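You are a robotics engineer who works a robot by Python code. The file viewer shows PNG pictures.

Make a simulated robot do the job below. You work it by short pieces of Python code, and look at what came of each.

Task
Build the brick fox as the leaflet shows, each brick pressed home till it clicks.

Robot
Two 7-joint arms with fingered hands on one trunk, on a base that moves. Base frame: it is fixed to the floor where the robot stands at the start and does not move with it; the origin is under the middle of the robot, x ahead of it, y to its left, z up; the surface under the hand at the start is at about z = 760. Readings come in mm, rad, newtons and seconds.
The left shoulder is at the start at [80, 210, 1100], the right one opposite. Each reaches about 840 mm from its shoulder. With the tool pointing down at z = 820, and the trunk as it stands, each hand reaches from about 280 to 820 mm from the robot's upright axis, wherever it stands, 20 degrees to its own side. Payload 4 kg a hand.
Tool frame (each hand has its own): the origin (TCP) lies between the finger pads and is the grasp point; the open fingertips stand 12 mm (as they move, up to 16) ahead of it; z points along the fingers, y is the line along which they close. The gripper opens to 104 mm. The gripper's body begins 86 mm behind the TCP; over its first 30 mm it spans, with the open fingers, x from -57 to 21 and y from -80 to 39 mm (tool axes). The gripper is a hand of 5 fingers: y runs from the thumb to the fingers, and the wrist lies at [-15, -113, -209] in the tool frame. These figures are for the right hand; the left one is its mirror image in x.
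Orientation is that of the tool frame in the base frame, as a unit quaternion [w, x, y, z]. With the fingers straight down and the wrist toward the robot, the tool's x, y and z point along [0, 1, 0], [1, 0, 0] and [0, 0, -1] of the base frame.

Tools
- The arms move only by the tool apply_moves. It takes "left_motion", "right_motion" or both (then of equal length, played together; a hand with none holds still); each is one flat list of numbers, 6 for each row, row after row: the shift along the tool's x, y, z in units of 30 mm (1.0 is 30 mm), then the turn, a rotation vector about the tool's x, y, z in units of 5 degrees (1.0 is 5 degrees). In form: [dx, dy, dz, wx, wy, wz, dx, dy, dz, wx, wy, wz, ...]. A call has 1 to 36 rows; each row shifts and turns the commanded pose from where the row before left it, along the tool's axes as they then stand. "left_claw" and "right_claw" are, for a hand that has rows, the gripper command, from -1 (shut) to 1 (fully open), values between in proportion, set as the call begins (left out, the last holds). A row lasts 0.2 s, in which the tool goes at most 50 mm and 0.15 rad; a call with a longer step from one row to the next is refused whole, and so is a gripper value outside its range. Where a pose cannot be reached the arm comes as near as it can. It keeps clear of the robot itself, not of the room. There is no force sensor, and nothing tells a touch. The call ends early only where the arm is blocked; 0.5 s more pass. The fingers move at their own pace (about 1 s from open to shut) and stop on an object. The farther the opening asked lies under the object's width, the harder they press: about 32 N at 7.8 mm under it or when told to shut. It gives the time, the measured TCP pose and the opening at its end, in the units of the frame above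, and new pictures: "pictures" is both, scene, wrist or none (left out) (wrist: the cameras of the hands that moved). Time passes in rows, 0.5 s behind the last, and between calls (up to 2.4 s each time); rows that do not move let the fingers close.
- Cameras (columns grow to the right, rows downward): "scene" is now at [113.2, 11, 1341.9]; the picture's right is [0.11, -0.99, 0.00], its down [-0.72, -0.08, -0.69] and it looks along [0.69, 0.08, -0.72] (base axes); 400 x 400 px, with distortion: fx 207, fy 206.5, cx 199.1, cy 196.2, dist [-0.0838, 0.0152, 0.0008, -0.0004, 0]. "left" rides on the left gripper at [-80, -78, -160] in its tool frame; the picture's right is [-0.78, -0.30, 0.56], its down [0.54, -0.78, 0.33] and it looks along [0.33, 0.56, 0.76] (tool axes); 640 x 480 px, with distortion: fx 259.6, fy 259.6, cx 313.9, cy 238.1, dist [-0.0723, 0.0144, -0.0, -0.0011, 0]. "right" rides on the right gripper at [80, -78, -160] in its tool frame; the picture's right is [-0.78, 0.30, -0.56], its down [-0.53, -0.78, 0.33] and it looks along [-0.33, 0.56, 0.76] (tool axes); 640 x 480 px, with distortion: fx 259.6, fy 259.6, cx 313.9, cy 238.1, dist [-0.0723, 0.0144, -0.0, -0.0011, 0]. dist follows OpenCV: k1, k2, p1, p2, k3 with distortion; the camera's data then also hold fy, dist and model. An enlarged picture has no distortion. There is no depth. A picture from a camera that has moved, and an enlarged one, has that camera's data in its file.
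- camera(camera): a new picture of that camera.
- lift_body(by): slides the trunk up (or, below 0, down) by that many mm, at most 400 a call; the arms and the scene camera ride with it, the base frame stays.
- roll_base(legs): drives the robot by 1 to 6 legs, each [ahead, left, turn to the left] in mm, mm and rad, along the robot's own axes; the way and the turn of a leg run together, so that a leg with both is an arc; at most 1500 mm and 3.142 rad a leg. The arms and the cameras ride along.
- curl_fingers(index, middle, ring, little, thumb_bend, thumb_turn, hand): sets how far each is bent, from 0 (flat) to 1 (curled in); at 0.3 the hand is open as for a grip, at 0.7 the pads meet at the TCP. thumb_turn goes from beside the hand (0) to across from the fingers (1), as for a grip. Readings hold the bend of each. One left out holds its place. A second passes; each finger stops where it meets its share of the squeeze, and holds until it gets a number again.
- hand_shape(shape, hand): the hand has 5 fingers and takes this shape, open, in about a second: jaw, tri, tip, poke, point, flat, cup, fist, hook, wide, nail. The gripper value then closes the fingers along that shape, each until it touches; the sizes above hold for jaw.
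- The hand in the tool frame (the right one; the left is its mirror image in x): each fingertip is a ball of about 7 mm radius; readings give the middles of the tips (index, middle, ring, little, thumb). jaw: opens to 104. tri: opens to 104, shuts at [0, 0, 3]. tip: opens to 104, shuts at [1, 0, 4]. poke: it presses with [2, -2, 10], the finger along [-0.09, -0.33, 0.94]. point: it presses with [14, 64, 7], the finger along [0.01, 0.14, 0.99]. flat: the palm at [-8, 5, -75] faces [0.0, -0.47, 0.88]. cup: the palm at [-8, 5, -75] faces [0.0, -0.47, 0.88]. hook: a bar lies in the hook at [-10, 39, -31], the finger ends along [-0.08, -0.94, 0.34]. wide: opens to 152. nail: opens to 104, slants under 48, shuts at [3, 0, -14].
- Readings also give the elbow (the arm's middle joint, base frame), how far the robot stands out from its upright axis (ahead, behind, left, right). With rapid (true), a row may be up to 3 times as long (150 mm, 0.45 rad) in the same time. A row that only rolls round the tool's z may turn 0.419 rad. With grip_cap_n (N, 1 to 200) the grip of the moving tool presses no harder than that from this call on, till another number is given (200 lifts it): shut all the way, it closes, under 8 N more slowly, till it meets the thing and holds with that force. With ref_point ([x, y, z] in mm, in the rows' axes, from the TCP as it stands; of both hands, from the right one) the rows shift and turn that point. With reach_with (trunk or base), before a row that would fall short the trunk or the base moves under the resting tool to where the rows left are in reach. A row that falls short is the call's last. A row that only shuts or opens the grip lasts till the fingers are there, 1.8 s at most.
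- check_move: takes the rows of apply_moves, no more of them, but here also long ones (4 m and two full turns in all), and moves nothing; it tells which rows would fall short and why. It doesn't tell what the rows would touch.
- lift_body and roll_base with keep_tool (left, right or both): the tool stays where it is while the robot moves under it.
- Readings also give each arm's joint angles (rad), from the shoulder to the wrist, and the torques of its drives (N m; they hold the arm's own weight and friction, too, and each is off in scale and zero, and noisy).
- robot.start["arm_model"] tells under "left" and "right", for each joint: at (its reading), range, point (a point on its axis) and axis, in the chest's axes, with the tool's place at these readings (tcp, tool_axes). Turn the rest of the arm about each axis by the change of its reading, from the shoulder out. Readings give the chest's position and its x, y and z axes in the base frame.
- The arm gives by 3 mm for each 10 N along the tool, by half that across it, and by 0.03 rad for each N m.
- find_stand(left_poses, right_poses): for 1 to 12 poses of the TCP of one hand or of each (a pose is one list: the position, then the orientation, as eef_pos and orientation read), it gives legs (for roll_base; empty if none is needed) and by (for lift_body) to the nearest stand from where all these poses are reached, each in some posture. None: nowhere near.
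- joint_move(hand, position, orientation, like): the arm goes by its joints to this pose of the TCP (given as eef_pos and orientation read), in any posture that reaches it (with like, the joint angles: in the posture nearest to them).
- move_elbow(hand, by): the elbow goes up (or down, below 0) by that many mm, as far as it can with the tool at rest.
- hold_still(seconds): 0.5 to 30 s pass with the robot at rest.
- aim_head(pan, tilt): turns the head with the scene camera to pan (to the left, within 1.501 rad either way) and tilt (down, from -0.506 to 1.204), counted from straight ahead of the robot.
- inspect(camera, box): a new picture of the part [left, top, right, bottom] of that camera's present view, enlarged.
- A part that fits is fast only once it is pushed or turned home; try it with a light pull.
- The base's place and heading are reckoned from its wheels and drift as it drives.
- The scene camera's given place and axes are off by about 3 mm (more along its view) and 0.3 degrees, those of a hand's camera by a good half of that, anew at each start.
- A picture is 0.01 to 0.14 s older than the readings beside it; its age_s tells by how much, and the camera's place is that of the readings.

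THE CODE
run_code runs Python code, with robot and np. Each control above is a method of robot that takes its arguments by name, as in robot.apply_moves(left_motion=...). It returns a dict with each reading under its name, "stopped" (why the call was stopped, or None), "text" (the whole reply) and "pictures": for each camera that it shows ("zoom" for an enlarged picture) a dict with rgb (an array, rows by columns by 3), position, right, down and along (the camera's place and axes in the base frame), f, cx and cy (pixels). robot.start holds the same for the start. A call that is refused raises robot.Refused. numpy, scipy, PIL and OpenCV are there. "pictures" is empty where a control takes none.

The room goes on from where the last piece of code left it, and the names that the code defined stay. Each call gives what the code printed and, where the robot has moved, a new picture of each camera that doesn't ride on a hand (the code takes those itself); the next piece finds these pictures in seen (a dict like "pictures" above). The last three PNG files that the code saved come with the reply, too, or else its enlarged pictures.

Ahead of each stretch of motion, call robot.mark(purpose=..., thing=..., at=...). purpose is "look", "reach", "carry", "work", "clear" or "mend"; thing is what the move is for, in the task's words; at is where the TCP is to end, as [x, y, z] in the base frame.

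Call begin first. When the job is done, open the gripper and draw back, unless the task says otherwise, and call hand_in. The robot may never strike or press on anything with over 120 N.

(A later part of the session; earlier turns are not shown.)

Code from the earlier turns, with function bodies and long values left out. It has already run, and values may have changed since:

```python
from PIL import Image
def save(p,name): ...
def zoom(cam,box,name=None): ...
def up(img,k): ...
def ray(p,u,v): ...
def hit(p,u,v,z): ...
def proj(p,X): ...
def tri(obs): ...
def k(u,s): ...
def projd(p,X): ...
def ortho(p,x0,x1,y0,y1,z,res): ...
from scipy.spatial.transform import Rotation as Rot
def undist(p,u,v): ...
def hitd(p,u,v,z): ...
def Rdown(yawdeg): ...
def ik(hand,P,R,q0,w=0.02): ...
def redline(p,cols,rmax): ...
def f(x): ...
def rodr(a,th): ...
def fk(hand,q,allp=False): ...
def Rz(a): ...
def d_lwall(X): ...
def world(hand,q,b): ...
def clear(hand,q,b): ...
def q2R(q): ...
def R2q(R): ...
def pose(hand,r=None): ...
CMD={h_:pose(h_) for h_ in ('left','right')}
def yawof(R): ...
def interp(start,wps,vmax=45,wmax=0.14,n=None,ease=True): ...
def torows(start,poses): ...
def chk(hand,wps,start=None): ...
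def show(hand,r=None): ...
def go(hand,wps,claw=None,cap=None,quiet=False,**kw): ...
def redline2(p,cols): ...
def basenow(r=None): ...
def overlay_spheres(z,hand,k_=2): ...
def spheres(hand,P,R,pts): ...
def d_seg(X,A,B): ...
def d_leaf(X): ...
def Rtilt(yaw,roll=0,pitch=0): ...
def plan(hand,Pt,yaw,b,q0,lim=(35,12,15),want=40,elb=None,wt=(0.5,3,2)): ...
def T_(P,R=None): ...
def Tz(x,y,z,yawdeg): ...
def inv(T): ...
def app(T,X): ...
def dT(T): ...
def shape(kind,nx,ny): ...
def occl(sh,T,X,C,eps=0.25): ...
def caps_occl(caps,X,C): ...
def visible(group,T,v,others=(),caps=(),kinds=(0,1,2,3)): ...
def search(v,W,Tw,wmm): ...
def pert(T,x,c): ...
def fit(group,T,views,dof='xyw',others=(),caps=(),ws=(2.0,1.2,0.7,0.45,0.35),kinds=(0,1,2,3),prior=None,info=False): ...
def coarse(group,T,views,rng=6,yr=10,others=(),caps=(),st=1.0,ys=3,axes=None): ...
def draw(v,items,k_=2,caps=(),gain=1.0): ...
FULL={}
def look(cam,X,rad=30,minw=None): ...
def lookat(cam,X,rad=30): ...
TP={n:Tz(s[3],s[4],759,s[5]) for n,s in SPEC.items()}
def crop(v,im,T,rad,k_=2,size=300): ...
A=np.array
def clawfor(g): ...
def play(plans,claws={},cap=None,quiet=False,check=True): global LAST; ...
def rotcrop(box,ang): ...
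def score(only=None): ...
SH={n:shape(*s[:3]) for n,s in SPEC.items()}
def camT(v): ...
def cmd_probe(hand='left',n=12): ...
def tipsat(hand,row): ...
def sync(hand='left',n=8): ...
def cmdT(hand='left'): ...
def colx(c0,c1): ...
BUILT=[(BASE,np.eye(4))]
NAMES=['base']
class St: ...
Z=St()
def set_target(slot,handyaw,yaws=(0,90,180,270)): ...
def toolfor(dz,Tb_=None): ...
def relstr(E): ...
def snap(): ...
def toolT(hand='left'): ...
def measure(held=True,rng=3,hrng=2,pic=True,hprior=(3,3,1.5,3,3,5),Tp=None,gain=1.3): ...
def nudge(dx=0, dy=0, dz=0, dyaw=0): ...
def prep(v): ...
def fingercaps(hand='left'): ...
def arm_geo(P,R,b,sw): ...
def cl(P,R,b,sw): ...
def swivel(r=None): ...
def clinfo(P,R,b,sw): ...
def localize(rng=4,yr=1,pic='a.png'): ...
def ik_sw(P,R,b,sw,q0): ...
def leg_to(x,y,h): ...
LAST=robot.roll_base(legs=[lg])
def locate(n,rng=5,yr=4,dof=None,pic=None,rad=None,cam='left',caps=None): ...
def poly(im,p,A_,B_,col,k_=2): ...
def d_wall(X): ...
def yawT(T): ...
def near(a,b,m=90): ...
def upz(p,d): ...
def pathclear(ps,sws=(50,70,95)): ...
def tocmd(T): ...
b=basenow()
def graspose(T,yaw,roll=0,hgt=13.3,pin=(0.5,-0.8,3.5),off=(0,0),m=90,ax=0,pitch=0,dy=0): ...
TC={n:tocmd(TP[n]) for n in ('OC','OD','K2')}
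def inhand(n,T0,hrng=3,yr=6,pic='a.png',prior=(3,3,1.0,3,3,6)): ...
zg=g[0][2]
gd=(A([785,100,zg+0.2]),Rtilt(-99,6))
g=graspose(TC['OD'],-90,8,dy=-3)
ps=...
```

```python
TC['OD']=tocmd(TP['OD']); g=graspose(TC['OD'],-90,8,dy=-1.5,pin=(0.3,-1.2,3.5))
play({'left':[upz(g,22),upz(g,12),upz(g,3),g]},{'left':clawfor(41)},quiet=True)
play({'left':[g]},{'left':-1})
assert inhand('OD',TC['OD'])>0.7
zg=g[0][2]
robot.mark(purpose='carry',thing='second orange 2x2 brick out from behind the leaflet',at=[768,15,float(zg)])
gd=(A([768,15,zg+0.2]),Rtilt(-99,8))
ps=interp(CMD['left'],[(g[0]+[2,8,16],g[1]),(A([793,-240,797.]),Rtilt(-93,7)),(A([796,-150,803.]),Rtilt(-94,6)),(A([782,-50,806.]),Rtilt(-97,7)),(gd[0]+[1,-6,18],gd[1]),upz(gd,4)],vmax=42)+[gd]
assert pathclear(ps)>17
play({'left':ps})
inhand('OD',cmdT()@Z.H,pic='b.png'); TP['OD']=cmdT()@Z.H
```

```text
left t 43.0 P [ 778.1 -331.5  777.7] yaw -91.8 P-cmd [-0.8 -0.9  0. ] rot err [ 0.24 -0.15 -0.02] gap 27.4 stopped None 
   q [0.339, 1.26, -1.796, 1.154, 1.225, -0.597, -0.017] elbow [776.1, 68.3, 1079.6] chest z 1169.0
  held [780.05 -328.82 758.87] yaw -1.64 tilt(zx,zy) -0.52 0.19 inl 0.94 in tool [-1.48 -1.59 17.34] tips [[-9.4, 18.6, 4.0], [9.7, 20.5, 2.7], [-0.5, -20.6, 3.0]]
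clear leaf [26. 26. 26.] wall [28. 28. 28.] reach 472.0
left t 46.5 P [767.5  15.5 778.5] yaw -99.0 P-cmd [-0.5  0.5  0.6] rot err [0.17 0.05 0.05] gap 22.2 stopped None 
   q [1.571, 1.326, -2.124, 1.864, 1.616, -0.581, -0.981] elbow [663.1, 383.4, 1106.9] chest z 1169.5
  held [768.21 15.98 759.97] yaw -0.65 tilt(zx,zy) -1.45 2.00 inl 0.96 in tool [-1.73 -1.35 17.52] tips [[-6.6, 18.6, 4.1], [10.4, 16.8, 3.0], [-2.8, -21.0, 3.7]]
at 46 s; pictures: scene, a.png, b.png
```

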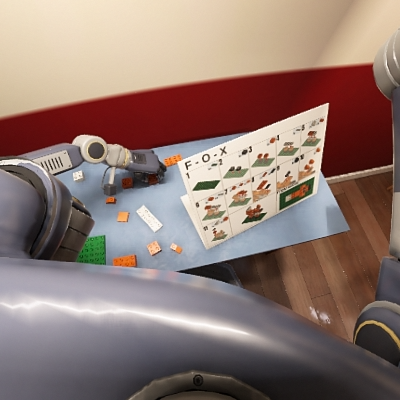

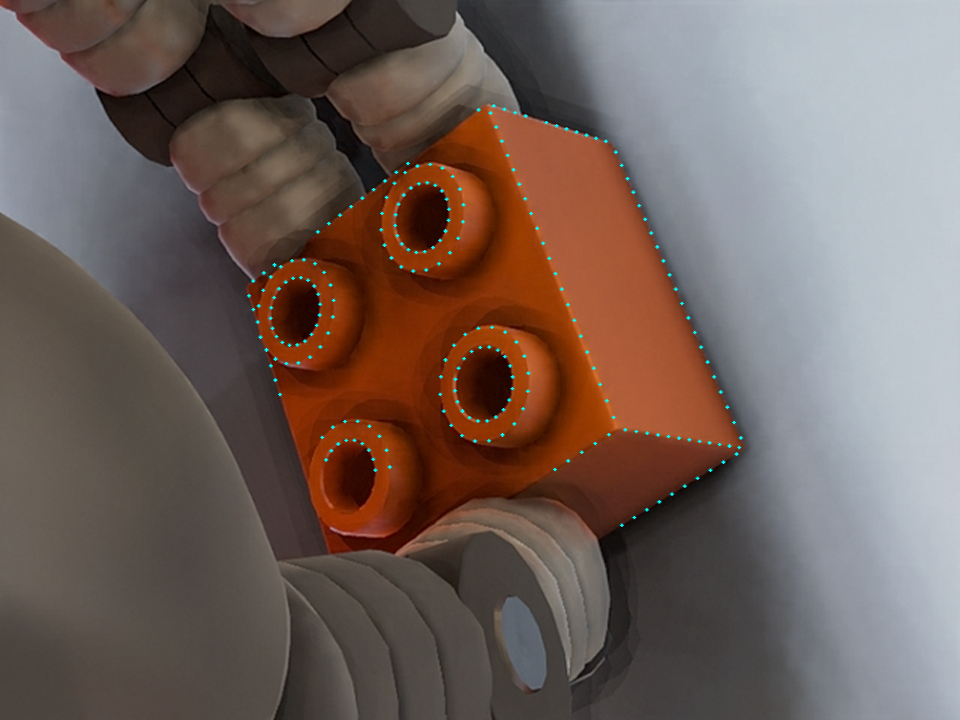

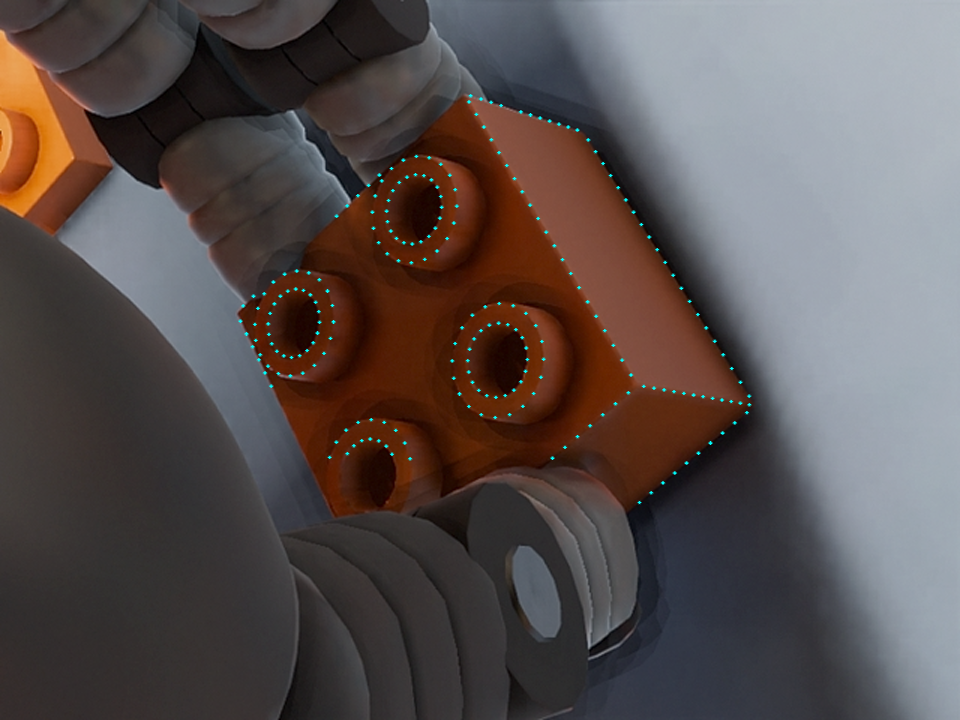

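```python
robot.mark(purpose='clear',thing='orange 2x2 brick',at=[785,-15,820])
play({'left':[gd]},{'left':clawfor(50)},quiet=True)
go('left',[(gd[0]+[0,-2,28],gd[1]),(A([787,-25,820.]),Rtilt(-108,12))],vmax=35)
robot.mark(purpose='reach',thing='black 2x2 brick behind the leaflet',at=[float(x) for x in TC['K2'][:3,3]+[0,0,16]])
LAST=robot.hand_shape(shape='tip',hand='left'); print(LAST['left_fingertips'])
b=basenow()
for dy,roll,pitch in ((0,30,0),(0,35,0),(0,25,6),(5,28,0),(8,25,0)):
    g=graspose(TC['K2'],-139,roll,dy=dy,pitch=pitch); print(dy,roll,pitch,clinfo(*g,b,85),'|',clinfo(*upz(g,25),b,85),'|',clinfo(*g,b,50))
g=graspose(TC['K2'],-139,30,dy=3)
ps=interp(CMD['left'],[(A([793,-150,812.]),Rtilt(-122,18)),(A([788,-280,803.]),Rtilt(-133,27)),upz(g,25)],vmax=40)
for P,R in ps: print(P.round(),round(yawof(R)),clinfo(P,R,b,85))
```

```text
left t 49.4 P [786.8 -24.5 821.5] yaw -107.9 P-cmd [-0.2  0.5  1.5] rot err [-0.08  0.04  0.05] gap 50.1 stopped None 
   q [1.436, 1.377, -1.965, 1.85, 1.71, -0.682, -1.061] elbow [697.5, 363.3, 1115.9] chest z 1167.3
[[-0.9, 54.3, 2.3], [8.5, -3.7, -43.6], [24.7, -7.0, -55.2], [35.8, -9.1, -60.8], [0.5, -59.5, 1.6]]
0 30 0 leaf 24 (#9) wall 26 (#0) reach 535 elbow [ 755.   37. 1055.] | leaf 28 (#9) wall 26 (#0) reach 526 elbow [ 761.   42. 1067.] | leaf 24 (#9) wall 26 (#0) reach 535 elbow [712.  40. 984.]
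0 35 0 leaf 21 (#9) wall 38 (#0) reach 524 elbow [ 757.   50. 1050.] | leaf 26 (#9) wall 38 (#0) reach 514 elbow [ 764.   54. 1062.] | leaf 21 (#9) wall 38 (#0) reach 524 elbow [710.  55. 975.]
0 25 6 leaf 25 (#9) wall 27 (#0) reach 546 elbow [ 747.   12. 1065.] | leaf 29 (#9) wall 27 (#0) reach 538 elbow [ 754.   16. 1077.] | leaf 25 (#9) wall 27 (#0) reach 546 elbow [710.  14. 999.]
5 28 0 leaf 27 (#7) wall 33 (#0) reach 532 elbow [ 755.   35. 1057.] | leaf 32 (#7) wall 33 (#0) reach 523 elbow [ 761.   40. 1068.] | leaf 27 (#7) wall 33 (#0) reach 532 elbow [711.  39. 984.]
8 25 0 leaf 29 (#7) wall 32 (#0) reach 535 elbow [ 753.   29. 1059.] | leaf 33 (#7) wall 32 (#0) reach 527 elbow [ 760.   34. 1071.] | leaf 29 (#7) wall 32 (#0) reach 535 elbow [711.  33. 988.]
[789. -46. 819.] -110 leaf 107 (#9) wall 73 (#6) reach 341 elbow [ 696.  350. 1077.]
[791. -80. 817.] -114 leaf 95 (#9) wall 65 (#0) reach 354 elbow [ 720.  324. 1076.]
[ 793. -118.  814.] -118 leaf 90 (#9) wall 55 (#0) reach 372 elbow [ 741.  292. 1074.]
[ 793. -156.  812.] -122 leaf 91 (#7) wall 47 (#0) reach 391 elbow [ 758.  258. 1073.]
[ 792. -193.  809.] -126 leaf 98 (#3) wall 44 (#0) reach 408 elbow [ 769.  226. 1071.]
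[ 791. -231.  806.] -129 leaf 90 (#3) wall 41 (#0) reach 427 elbow [ 776.  193. 1068.]
[ 789. -269.  803.] -132 leaf 77 (#3) wall 38 (#0) reach 448 elbow [ 780.  160. 1066.]
[ 786. -307.  802.] -134 leaf 69 (#9) wall 35 (#0) reach 470 elbow [ 779.  124. 1066.]
[ 783. -345.  802.] -135 leaf 42 (#9) wall 34 (#0) reach 493 elbow [ 775.   88. 1066.]
[ 779. -375.  801.] -135 leaf 30 (#9) wall 33 (#0) reach 511 elbow [ 767.   59. 1066.]
[ 777. -390.  801.] -136 leaf 29 (#9) wall 33 (#0) reach 521 elbow [ 762.   44. 1067.]
at 50 s; pictures: scene
```

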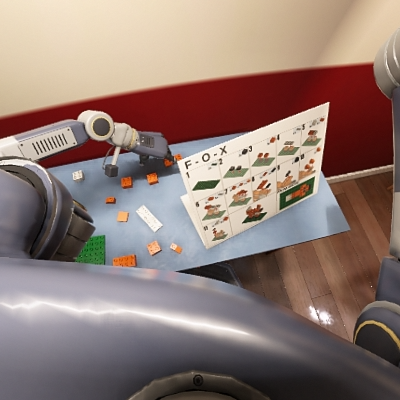

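```python
g=graspose(TC['K2'],-139,30,dy=1,pin=(0,-1.5,3.5))
ps=interp(CMD['left'],[(A([793,-150,812.]),Rtilt(-122,18)),(A([788,-280,803.]),Rtilt(-133,27)),upz(g,25)],vmax=42)
assert pathclear(ps+[g])>18
play({'left':ps},{'left':clawfor(48)}); print('swivel',swivel(),LAST['left_fingertips'])
snap(); TP['K2']=locate('K2',rng=4,dof='xyzw',pic='a.png'); save(FULL['left'],'b.png')
```

```text
clear leaf [24. 24. 24.] wall [28. 28. 28.] reach 534.0
left t 55.3 P [ 778.1 -390.4  800.9] yaw -137.8 P-cmd [ 1.1  0.3 -0.8] rot err [0.28 0.07 0.03] gap 47.2 stopped None 
   q [0.232, 1.183, -1.569, 0.908, 1.799, -0.656, -1.531] elbow [757.9, 48.1, 1058.9] chest z 1168.3
swivel 80 [[0.1, 31.1, 4.0], [9.5, -3.7, -46.8], [25.1, -7.1, -54.6], [37.1, -8.2, -60.6], [0.2, -31.9, 3.0]]
K2 [779.25 -393.57 759.86] yaw 41.99 tilt(zx,zy) 0.00 0.00 inl 0.95 n 306 moved [ 0.8 -3.2  0.4]
at 55 s; pictures: scene, a.png, b.png
```

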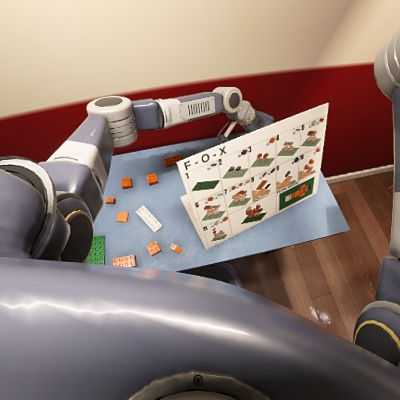

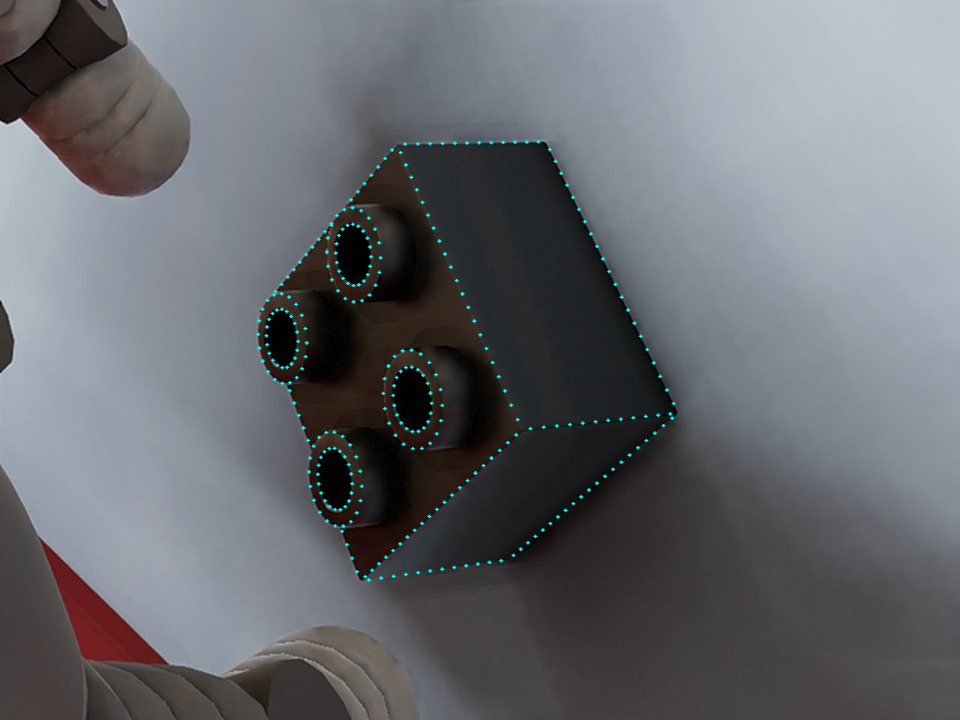

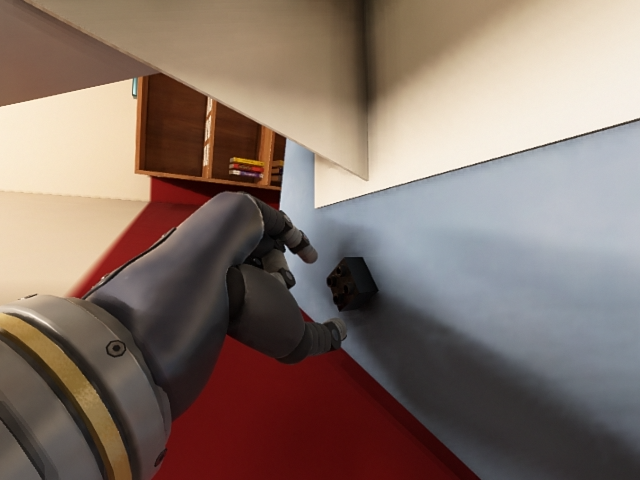

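```python
TC['K2']=tocmd(TP['K2']); g=graspose(TC['K2'],-139,30,pin=(0.5,-0.8,3.5),hgt=13.0)
assert pathclear([g])>18
go('left',[upz(g,10),g],vmax=15,quiet=True)
play({'left':[g]},{'left':-1},cap=20)
assert inhand('K2',TC['K2'])>0.7
robot.mark(purpose='carry',thing='black 2x2 brick to the front leg place',at=[597,286,783])
ps=interp(CMD['left'],[(g[0]+[3,8,16],g[1]),(A([788,-280,803.]),Rtilt(-133,28)),(A([797,-150,820.]),Rtilt(-115,26)),(A([802,-10,850.]),Rtilt(-90,28))],vmax=42)
assert pathclear(ps)>18
play({'left':ps})
assert inhand('K2',cmdT()@Z.H,pic='b.png',hrng=3,yr=9,prior=(3,3,2,6,6,6))>0.7
```

```text
clear leaf [25. 25. 25.] wall [28. 28. 28.] reach 534.0
left t 58.0 P [ 775.6 -392.   776.8] yaw -137.8 P-cmd [-0.9  0.7 -0.1] rot err [0.28 0.07 0.25] gap 25.5 stopped None 
   q [0.202, 1.129, -1.543, 0.845, 1.801, -0.641, -1.597] elbow [753.0, 41.8, 1038.3] chest z 1168.3
  held [779.02 -393.84 760.25] yaw 39.92 tilt(zx,zy) -1.04 -0.77 inl 0.97 in tool [-5.69 -1.39 15.08] tips [[-1.8, 19.4, 4.6], [9.0, -3.9, -53.4], [-0.3, -21.5, 2.9]]
clear leaf [29. 29. 29.] wall [26. 26. 26.] reach 522.0
left t 61.2 P [802.3  -8.7 851.2] yaw -89.9 P-cmd [0.3 1.3 1.2] rot err [ 0.22 -0.02  0.06] gap 23.8 stopped None 
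   q [1.651, 1.246, -1.995, 2.142, 0.775, -0.665, -0.319] elbow [642.1, 393.8, 1080.1] chest z 1169.9
  held [803.56 -8.78 833.25] yaw 90.93 tilt(zx,zy) 1.83 -0.01 inl 1.0 in tool [-5.51 -0.81 15.22] tips [[0.2, 18.7, 3.8], [9.4, -2.0, -59.0], [-0.8, -20.9, 2.8]]
at 61 s; pictures: scene, a.png, b.png
```

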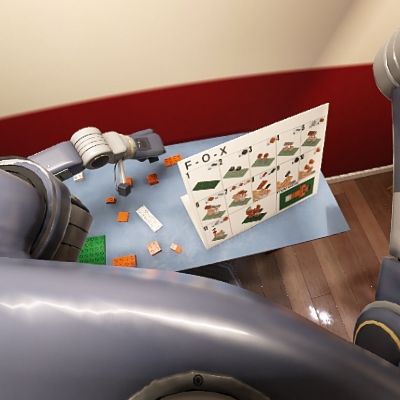

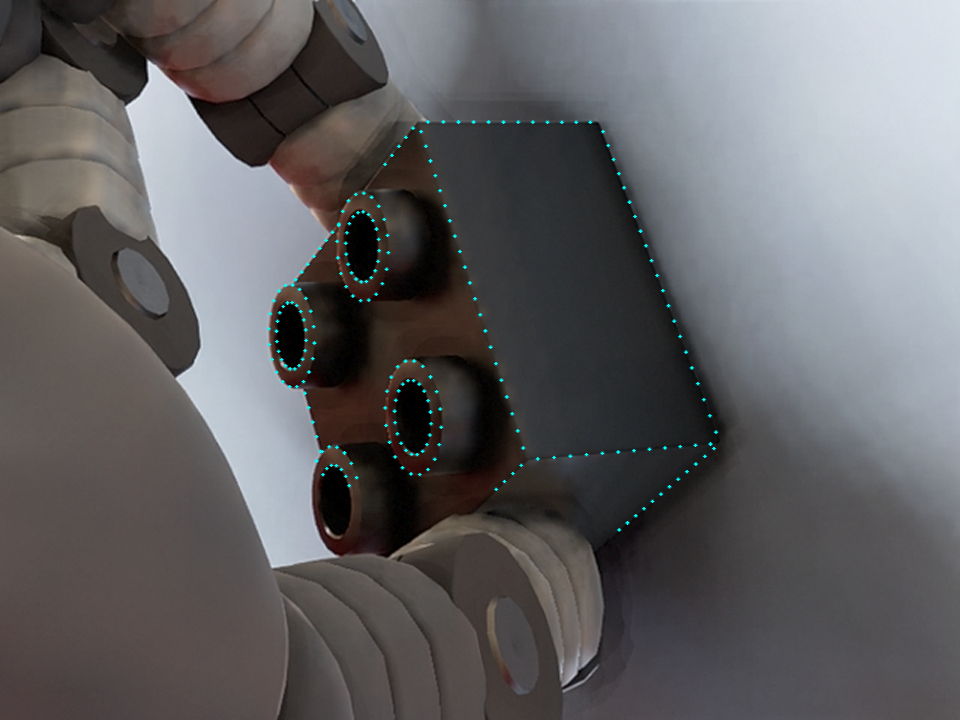

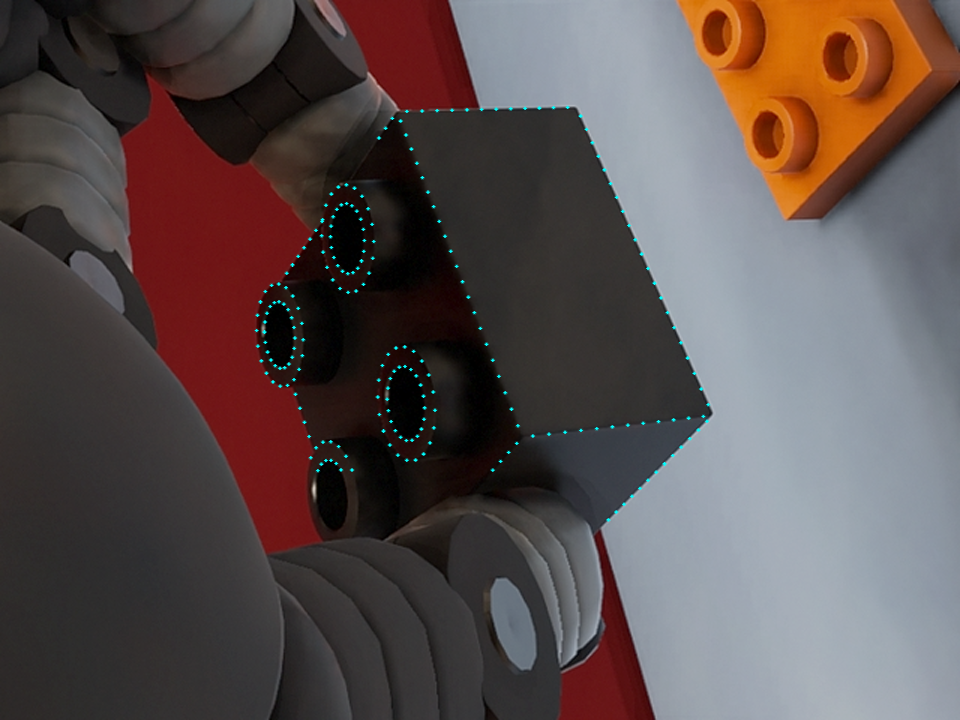

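```python
lg=leg_to(182,114,-0.1); print(lg)
LAST=robot.roll_base(legs=[lg]); print(LAST['stopped'],LAST['robot x, y, heading'],LAST['left_eef_pos'],LAST['left_elbow'],LAST['right_eef_pos'])
CMD['left']=pose('left'); CMD['right']=pose('right'); sync()
localize(rng=7,yr=1); save(FULL['left'],'b.png')
```

```text
[-149.15898842710865, 39.253677918609874, 0.555]
None [192.0, 117.3, -0.094] [621.0, 352.0, 851.4] [268.3, 606.7, 1080.7] [512.6, -261.3, 1065.2]
sync [-0.53 -0.76 -0.34] [ 0.11 -0.15 -0.03]
plate [603.44 316.74 760.00] yaw -100.00 tilt(zx,zy) -0.22 -0.02 0.82 1716 | by cmd [603.60 317.28 760.61] yaw -100.04 tilt(zx,zy) -0.45 -0.15
at 64 s; pictures: scene, a.png, b.png
```

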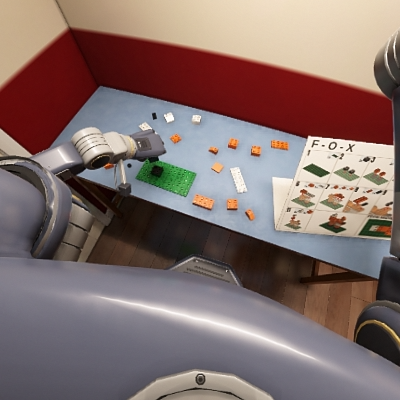

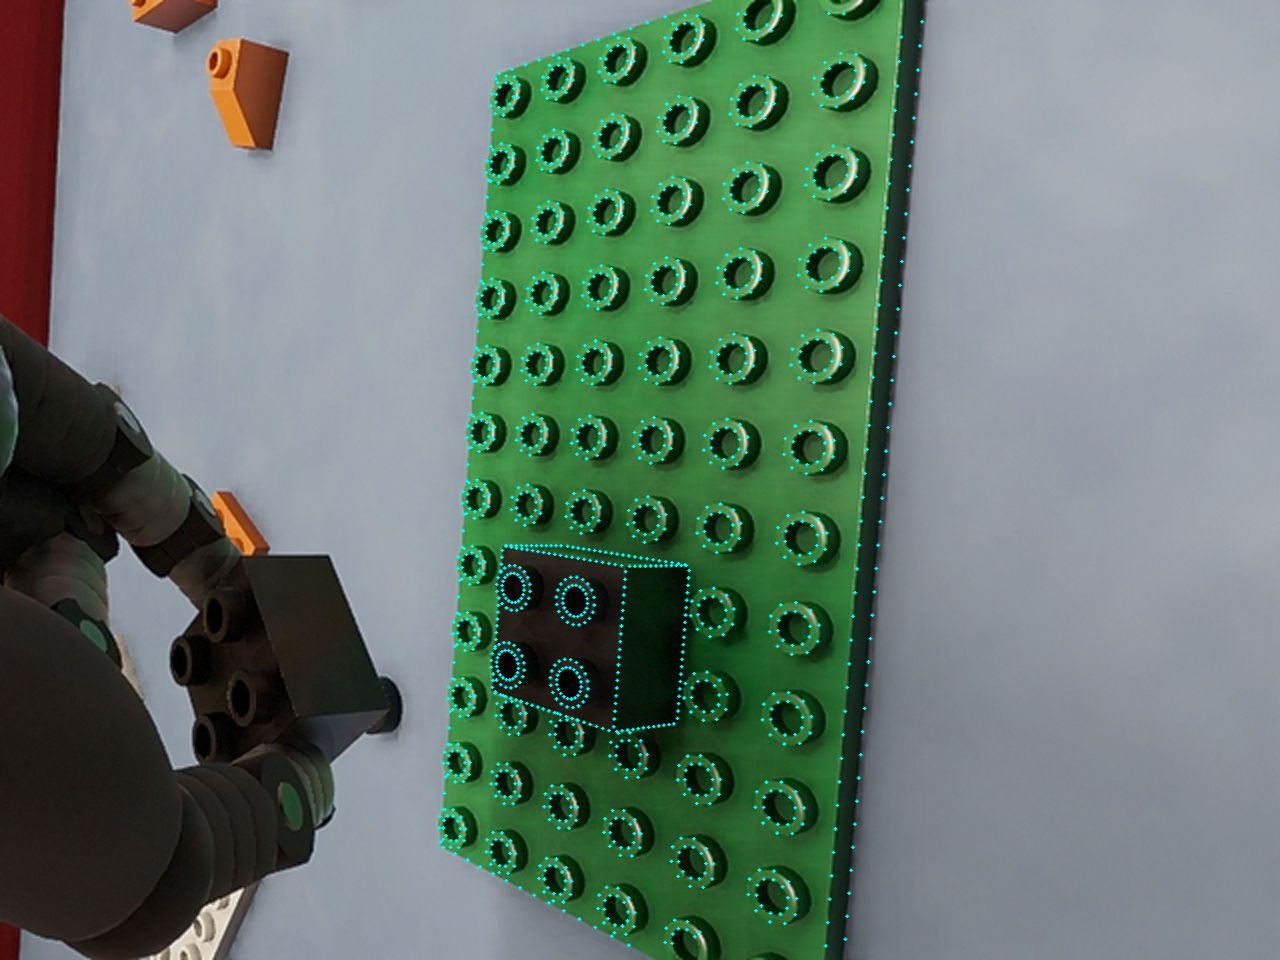

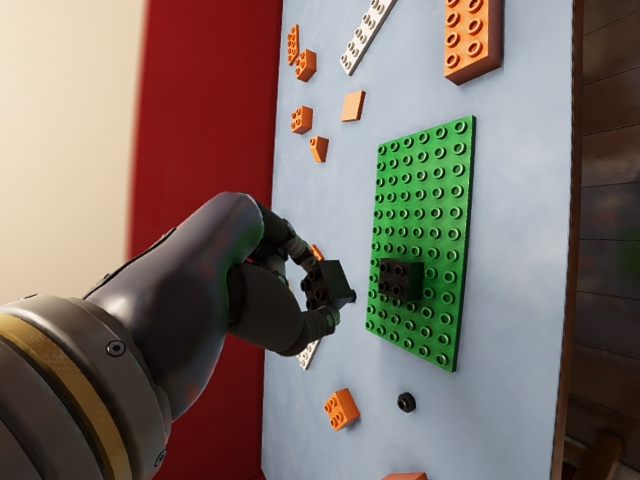

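```python
def level(T,z=None): return Tz(T[0,3],T[1,3],T[2,3] if z is None else z,yawT(T))
Z.Tb0=level(Z.Tb,759.7)
def corr(dz,tilt=0.8,E=None):
    # command that takes the held part from its measured offset to (0,0,dz)
    E=Z.E if E is None else E
    Q=Rz(np.radians(yawT(Z.Tb0))); rv=Rot.from_matrix(E[:3,:3]).as_rotvec()*[tilt,tilt,0 if SH[Z.n]['kind']=='round' else 1]
    D=Rot.from_rotvec(-Q@rv).as_matrix(); P,R=Z.cmdm; c=app(T_(P,R),Z.H[:3,3])
    return (c+D@(P-c)+Q@(A([0,0,dz])-E[:3,3]),D@R)
_measure=measure
def measure(**kw):
    Z.cmdm=CMD['left']; return _measure(**kw)
def fl(p): return [round(float(x),1) for x in p]
set_target('legF0',-10); h=toolfor(10,level(Z.Tbc,759.3)); print(h[0],yawof(h[1]))
go('left',[(h[0]+[3,8,30],Rtilt(-18,30)),h],vmax=30)
measure()
```

```text
[598.37793757 282.9089407  791.64662173] -10.861182381300535
left t 65.6 P [597.9 282.8 791.7] yaw -11.0 P-cmd [-0.5 -0.1  0.1] rot err [ 0.24  0.15 -0.1 ] gap 24.3 stopped None 
   q [1.414, 0.414, -2.117, 2.028, -0.408, -1.545, 0.473] elbow [299.7, 448.7, 897.1] chest z 1169.9
  slip dx 0.25 dy 0.21 dz 0.11 | rx 0.13 ry -0.45 yaw -0.21
  OFFSET dx 0.50 dy 1.99 dz 8.44 | rx -0.63 ry -0.37 yaw -0.24 | plate [601.51 316.59 759.12] yaw -100.02 tilt(zx,zy) -0.08 -0.09 inl 0.9 part inl 0.98 sd [0.3, 0.35, 0.24]
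  plate by cmd [601.47 318.02 761.10] yaw -100.01 tilt(zx,zy) -0.22 -0.21
at 66 s; pictures: scene, a.png
```

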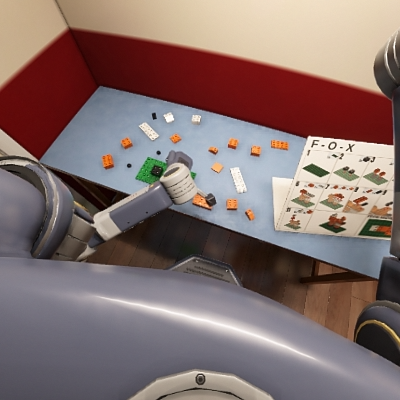

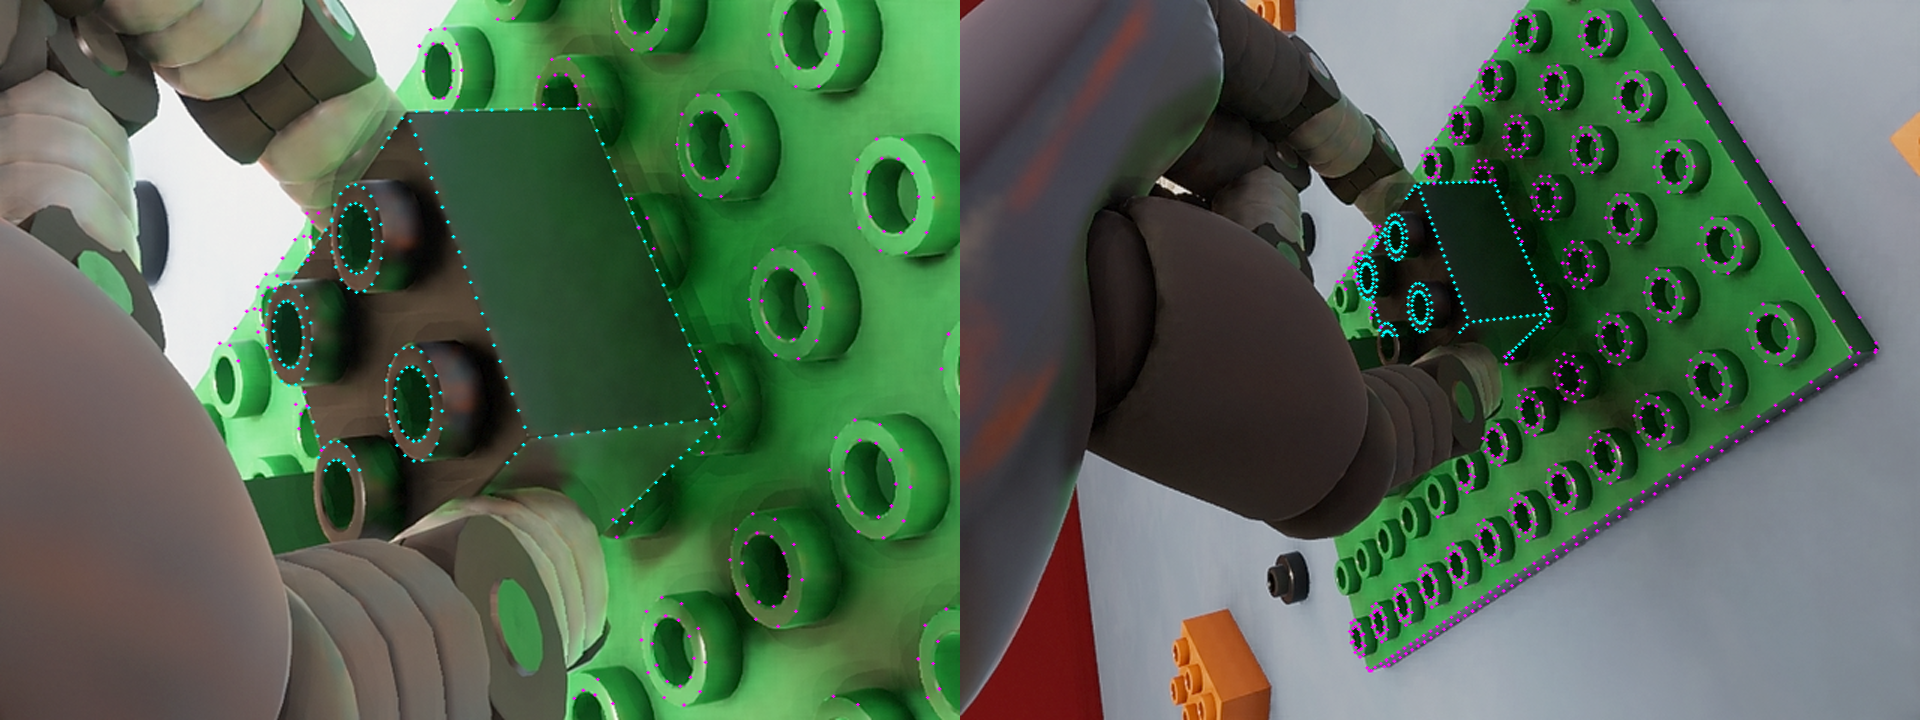

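```python
robot.mark(purpose='work',thing='press black 2x2 brick home',at=fl(corr(0)[0]))
play({'left':[corr(6.5),corr(3.5),corr(1.8)]}); print(LAST['left_joint torques'])
measure()
```

```text
left t 66.3 P [597.7 282.7 786.2] yaw -10.5 P-cmd [ 1.3 -1.   1.2] rot err [-0.02  0.06  0.16] gap 24.0 stopped None 
   q [1.424, 0.428, -2.152, 2.016, -0.422, -1.538, 0.515] elbow [301.8, 454.1, 901.0] chest z 1170.0
[-0.84, 2.68, 3.11, 5.36, -0.33, 0.17, 0.21]
  slip dx -0.17 dy -0.46 dz 0.22 | rx -0.68 ry 0.02 yaw -0.24
  OFFSET dx -0.36 dy 0.05 dz 3.25 | rx -0.19 ry 0.50 yaw -0.13 | plate [601.71 316.79 761.26] yaw -99.81 tilt(zx,zy) -0.14 -0.14 inl 0.9 part inl 0.97 sd [0.3, 0.35, 0.24]
  plate by cmd [601.66 318.08 759.94] yaw -100.12 tilt(zx,zy) -0.32 -0.31
at 66 s; pictures: scene, a.png
```

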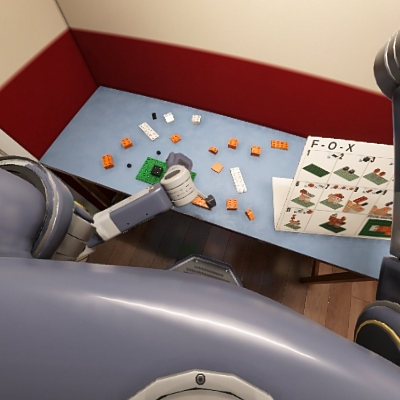

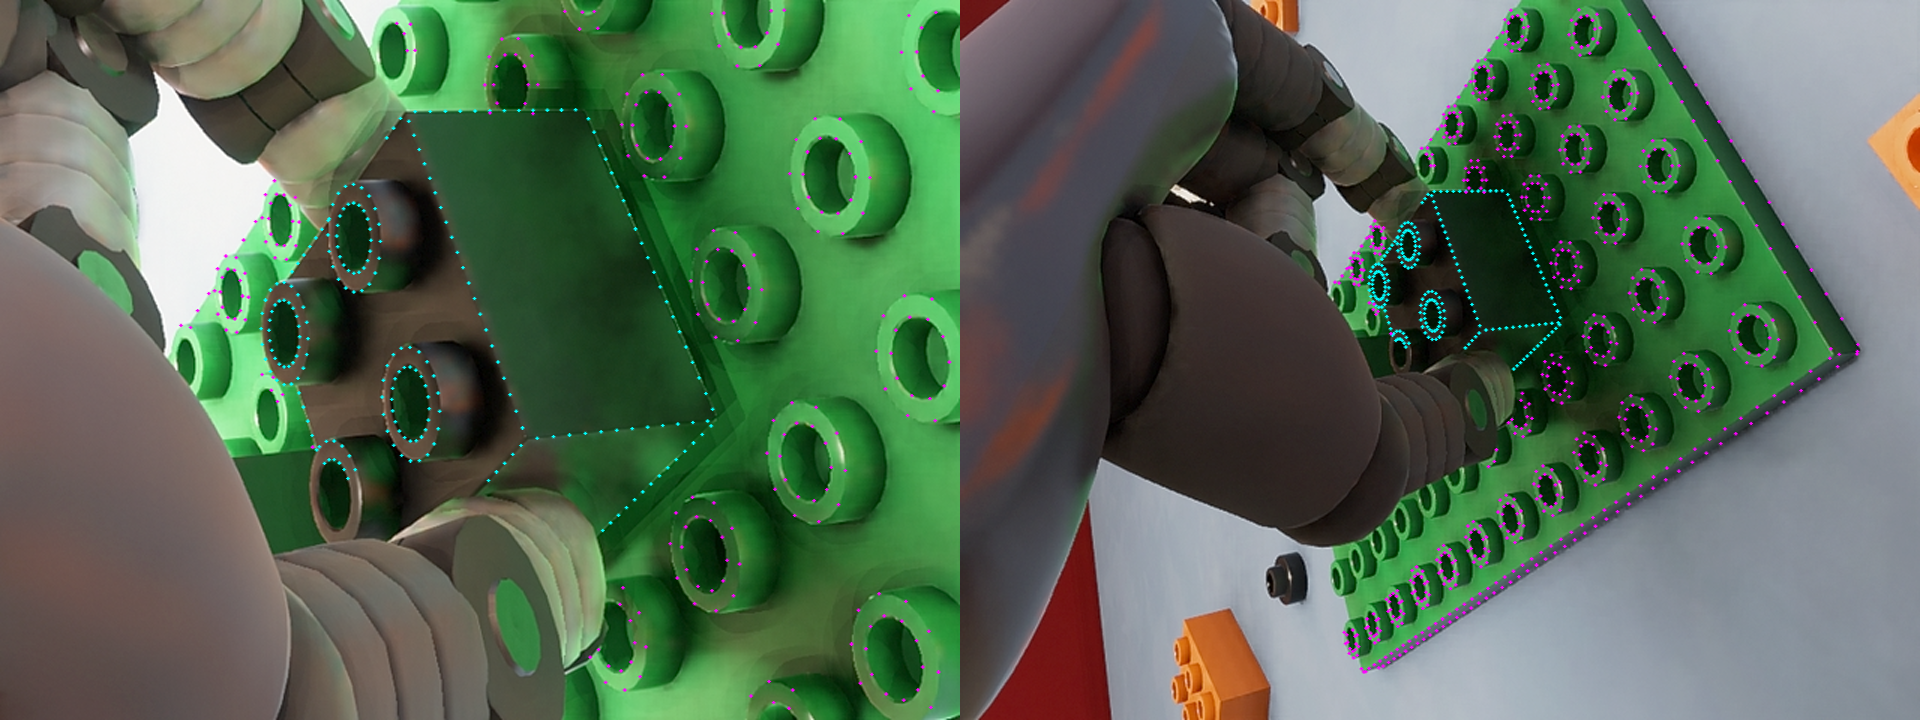

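```python
play({'left':[nudge(0,0,-2.5),nudge(0,0,-5),nudge(0,0,-7.5)]}); print(LAST['left_joint torques'])
measure(hrng=3)
```

```text
left t 67.2 P [595.9 283.5 781.6] yaw -10.4 P-cmd [-0.5 -0.2  4.1] rot err [ 0.02 -0.04  0.23] gap 24.0 stopped None 
   q [1.426, 0.435, -2.166, 2.002, -0.426, -1.524, 0.534] elbow [298.9, 457.0, 901.3] chest z 1168.7
[-0.65, 2.89, 2.09, 2.64, 0.5, -0.11, 0.28]
  slip dx 0.05 dy -0.72 dz 0.94 | rx 0.70 ry -0.42 yaw -0.47
  OFFSET dx -0.63 dy 0.21 dz -0.31 | rx -0.40 ry -0.19 yaw -0.57 | plate [601.65 317.08 760.61] yaw -99.88 tilt(zx,zy) -0.15 -0.17 inl 0.9 part inl 0.99 sd [0.32, 0.37, 0.25]
  plate by cmd [601.50 318.52 756.94] yaw -100.15 tilt(zx,zy) -0.10 -0.33
at 67 s; pictures: scene, a.png
```

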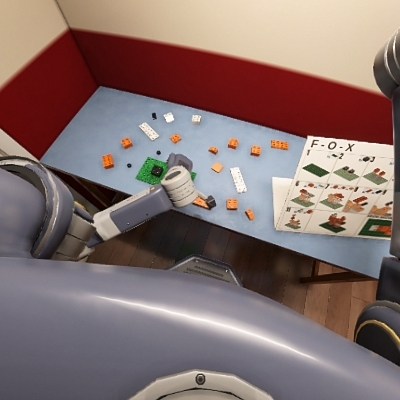

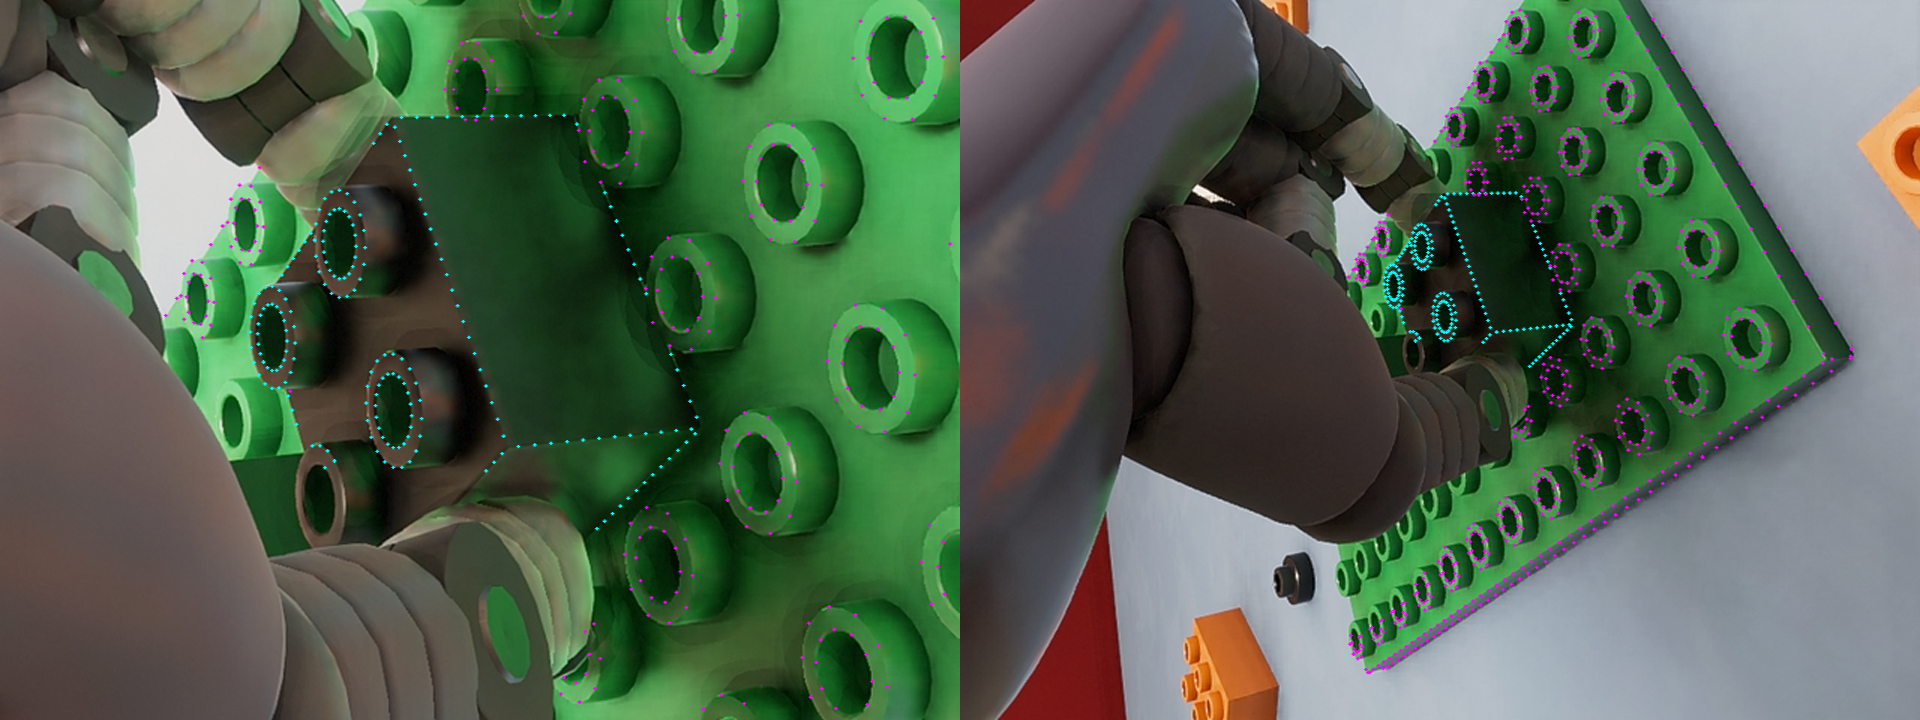

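```python
play({'left':[nudge(0,0,3),nudge(0,0,6)]},quiet=True)
measure(hrng=2,pic=False)
ok=abs(Z.E[2,3])<1.0; print('holds',ok); assert ok
def release(open_mm=46,down=1.0):
    robot.mark(purpose='clear',thing=NAME[Z.n],at=fl(CMD['left'][0]+[0,0,30]))
    play({'left':[nudge(0,0,-down)]},quiet=True)
    play({'left':[CMD['left']]},{'left':clawfor(open_mm)},quiet=True)
def commit():
    BUILT.append((SH[Z.n],Z.Tl.copy())); NAMES.append(Z.n)
NAME=dict(K1='black 2x2 brick',K2='black 2x2 brick',OA='orange 2x2 brick',OB='orange 2x2 brick',OC='orange 2x2 brick',OD='orange 2x2 brick',WP1='white 2x6 plate',WP2='white 2x6 plate',O24='orange 2x4 brick',W22='white 2x2 brick',O23='orange 2x3 brick',T22='orange 2x2 tile',P22='orange 2x2 plate',P24='orange 2x4 plate',T12='black 1x2 tile',E1='black round plate (eye)',E2='black round plate (eye)',S1='orange slope (ear)',S2='orange slope (ear)',WS='white slope (tail tip)')
release(48,1.5); commit()
for n in ('OC','OD'): TP[n]=level(T_([2,4,0])@TP[n],759.6)
g=graspose(TP['OC'],-5); robot.mark(purpose='reach',thing=NAME['OC'],at=fl(g[0]))
P0,R0_=CMD['left']
go('left',[(P0+[0,-2,30],R0_),((P0+g[0])/2+[0,0,50],Rtilt(-8,12)),upz(g,27)],vmax=42)
snap(); TP['OC']=locate('OC',rng=7,yr=12,dof='xyzw',pic='a.png'); TP['OD']=locate('OD',rng=7,yr=12,pic='b.png'); TP['P24']=locate('P24',rng=7)
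```

```text
slip dx 0.51 dy 1.02 dz -0.85 | rx 0.03 ry 0.16 yaw -0.04
  OFFSET dx -0.00 dy -0.20 dz 0.06 | rx -0.48 ry -0.25 yaw -0.39 | plate [602.46 316.18 760.28] yaw -100.23 tilt(zx,zy) -0.04 -0.17 inl 0.91 part inl 0.98 sd [0.34, 0.39, 0.27]
  plate by cmd [601.47 318.14 761.75] yaw -100.37 tilt(zx,zy) -0.34 -0.32
holds True
left t 74.0 P [789.2 106.2 804.3] yaw -6.8 P-cmd [ 0.1 -0.1  0.9] rot err [ 0.15 -0.17 -0.03] gap 47.4 stopped None 
   q [0.182, 0.754, -0.916, 1.272, 0.171, -1.248, 0.705] elbow [479.5, 348.3, 940.9] chest z 1168.4
OC [783.15 107.12 759.31] yaw -9.02 tilt(zx,zy) 0.00 0.00 inl 0.98 n 277 moved [-5.3  0.3 -0.3]
OD [766.43 20.41 759.60] yaw -1.04 tilt(zx,zy) 0.00 0.00 inl 0.99 n 323 moved [-4.5  0.2  0. ]
P24 [820.23 -68.17 759.50] yaw 91.21 tilt(zx,zy) 0.00 0.00 inl 0.96 n 521 moved [-1.   4.5  0. ]
at 74 s; pictures: scene, a.png, b.png
```

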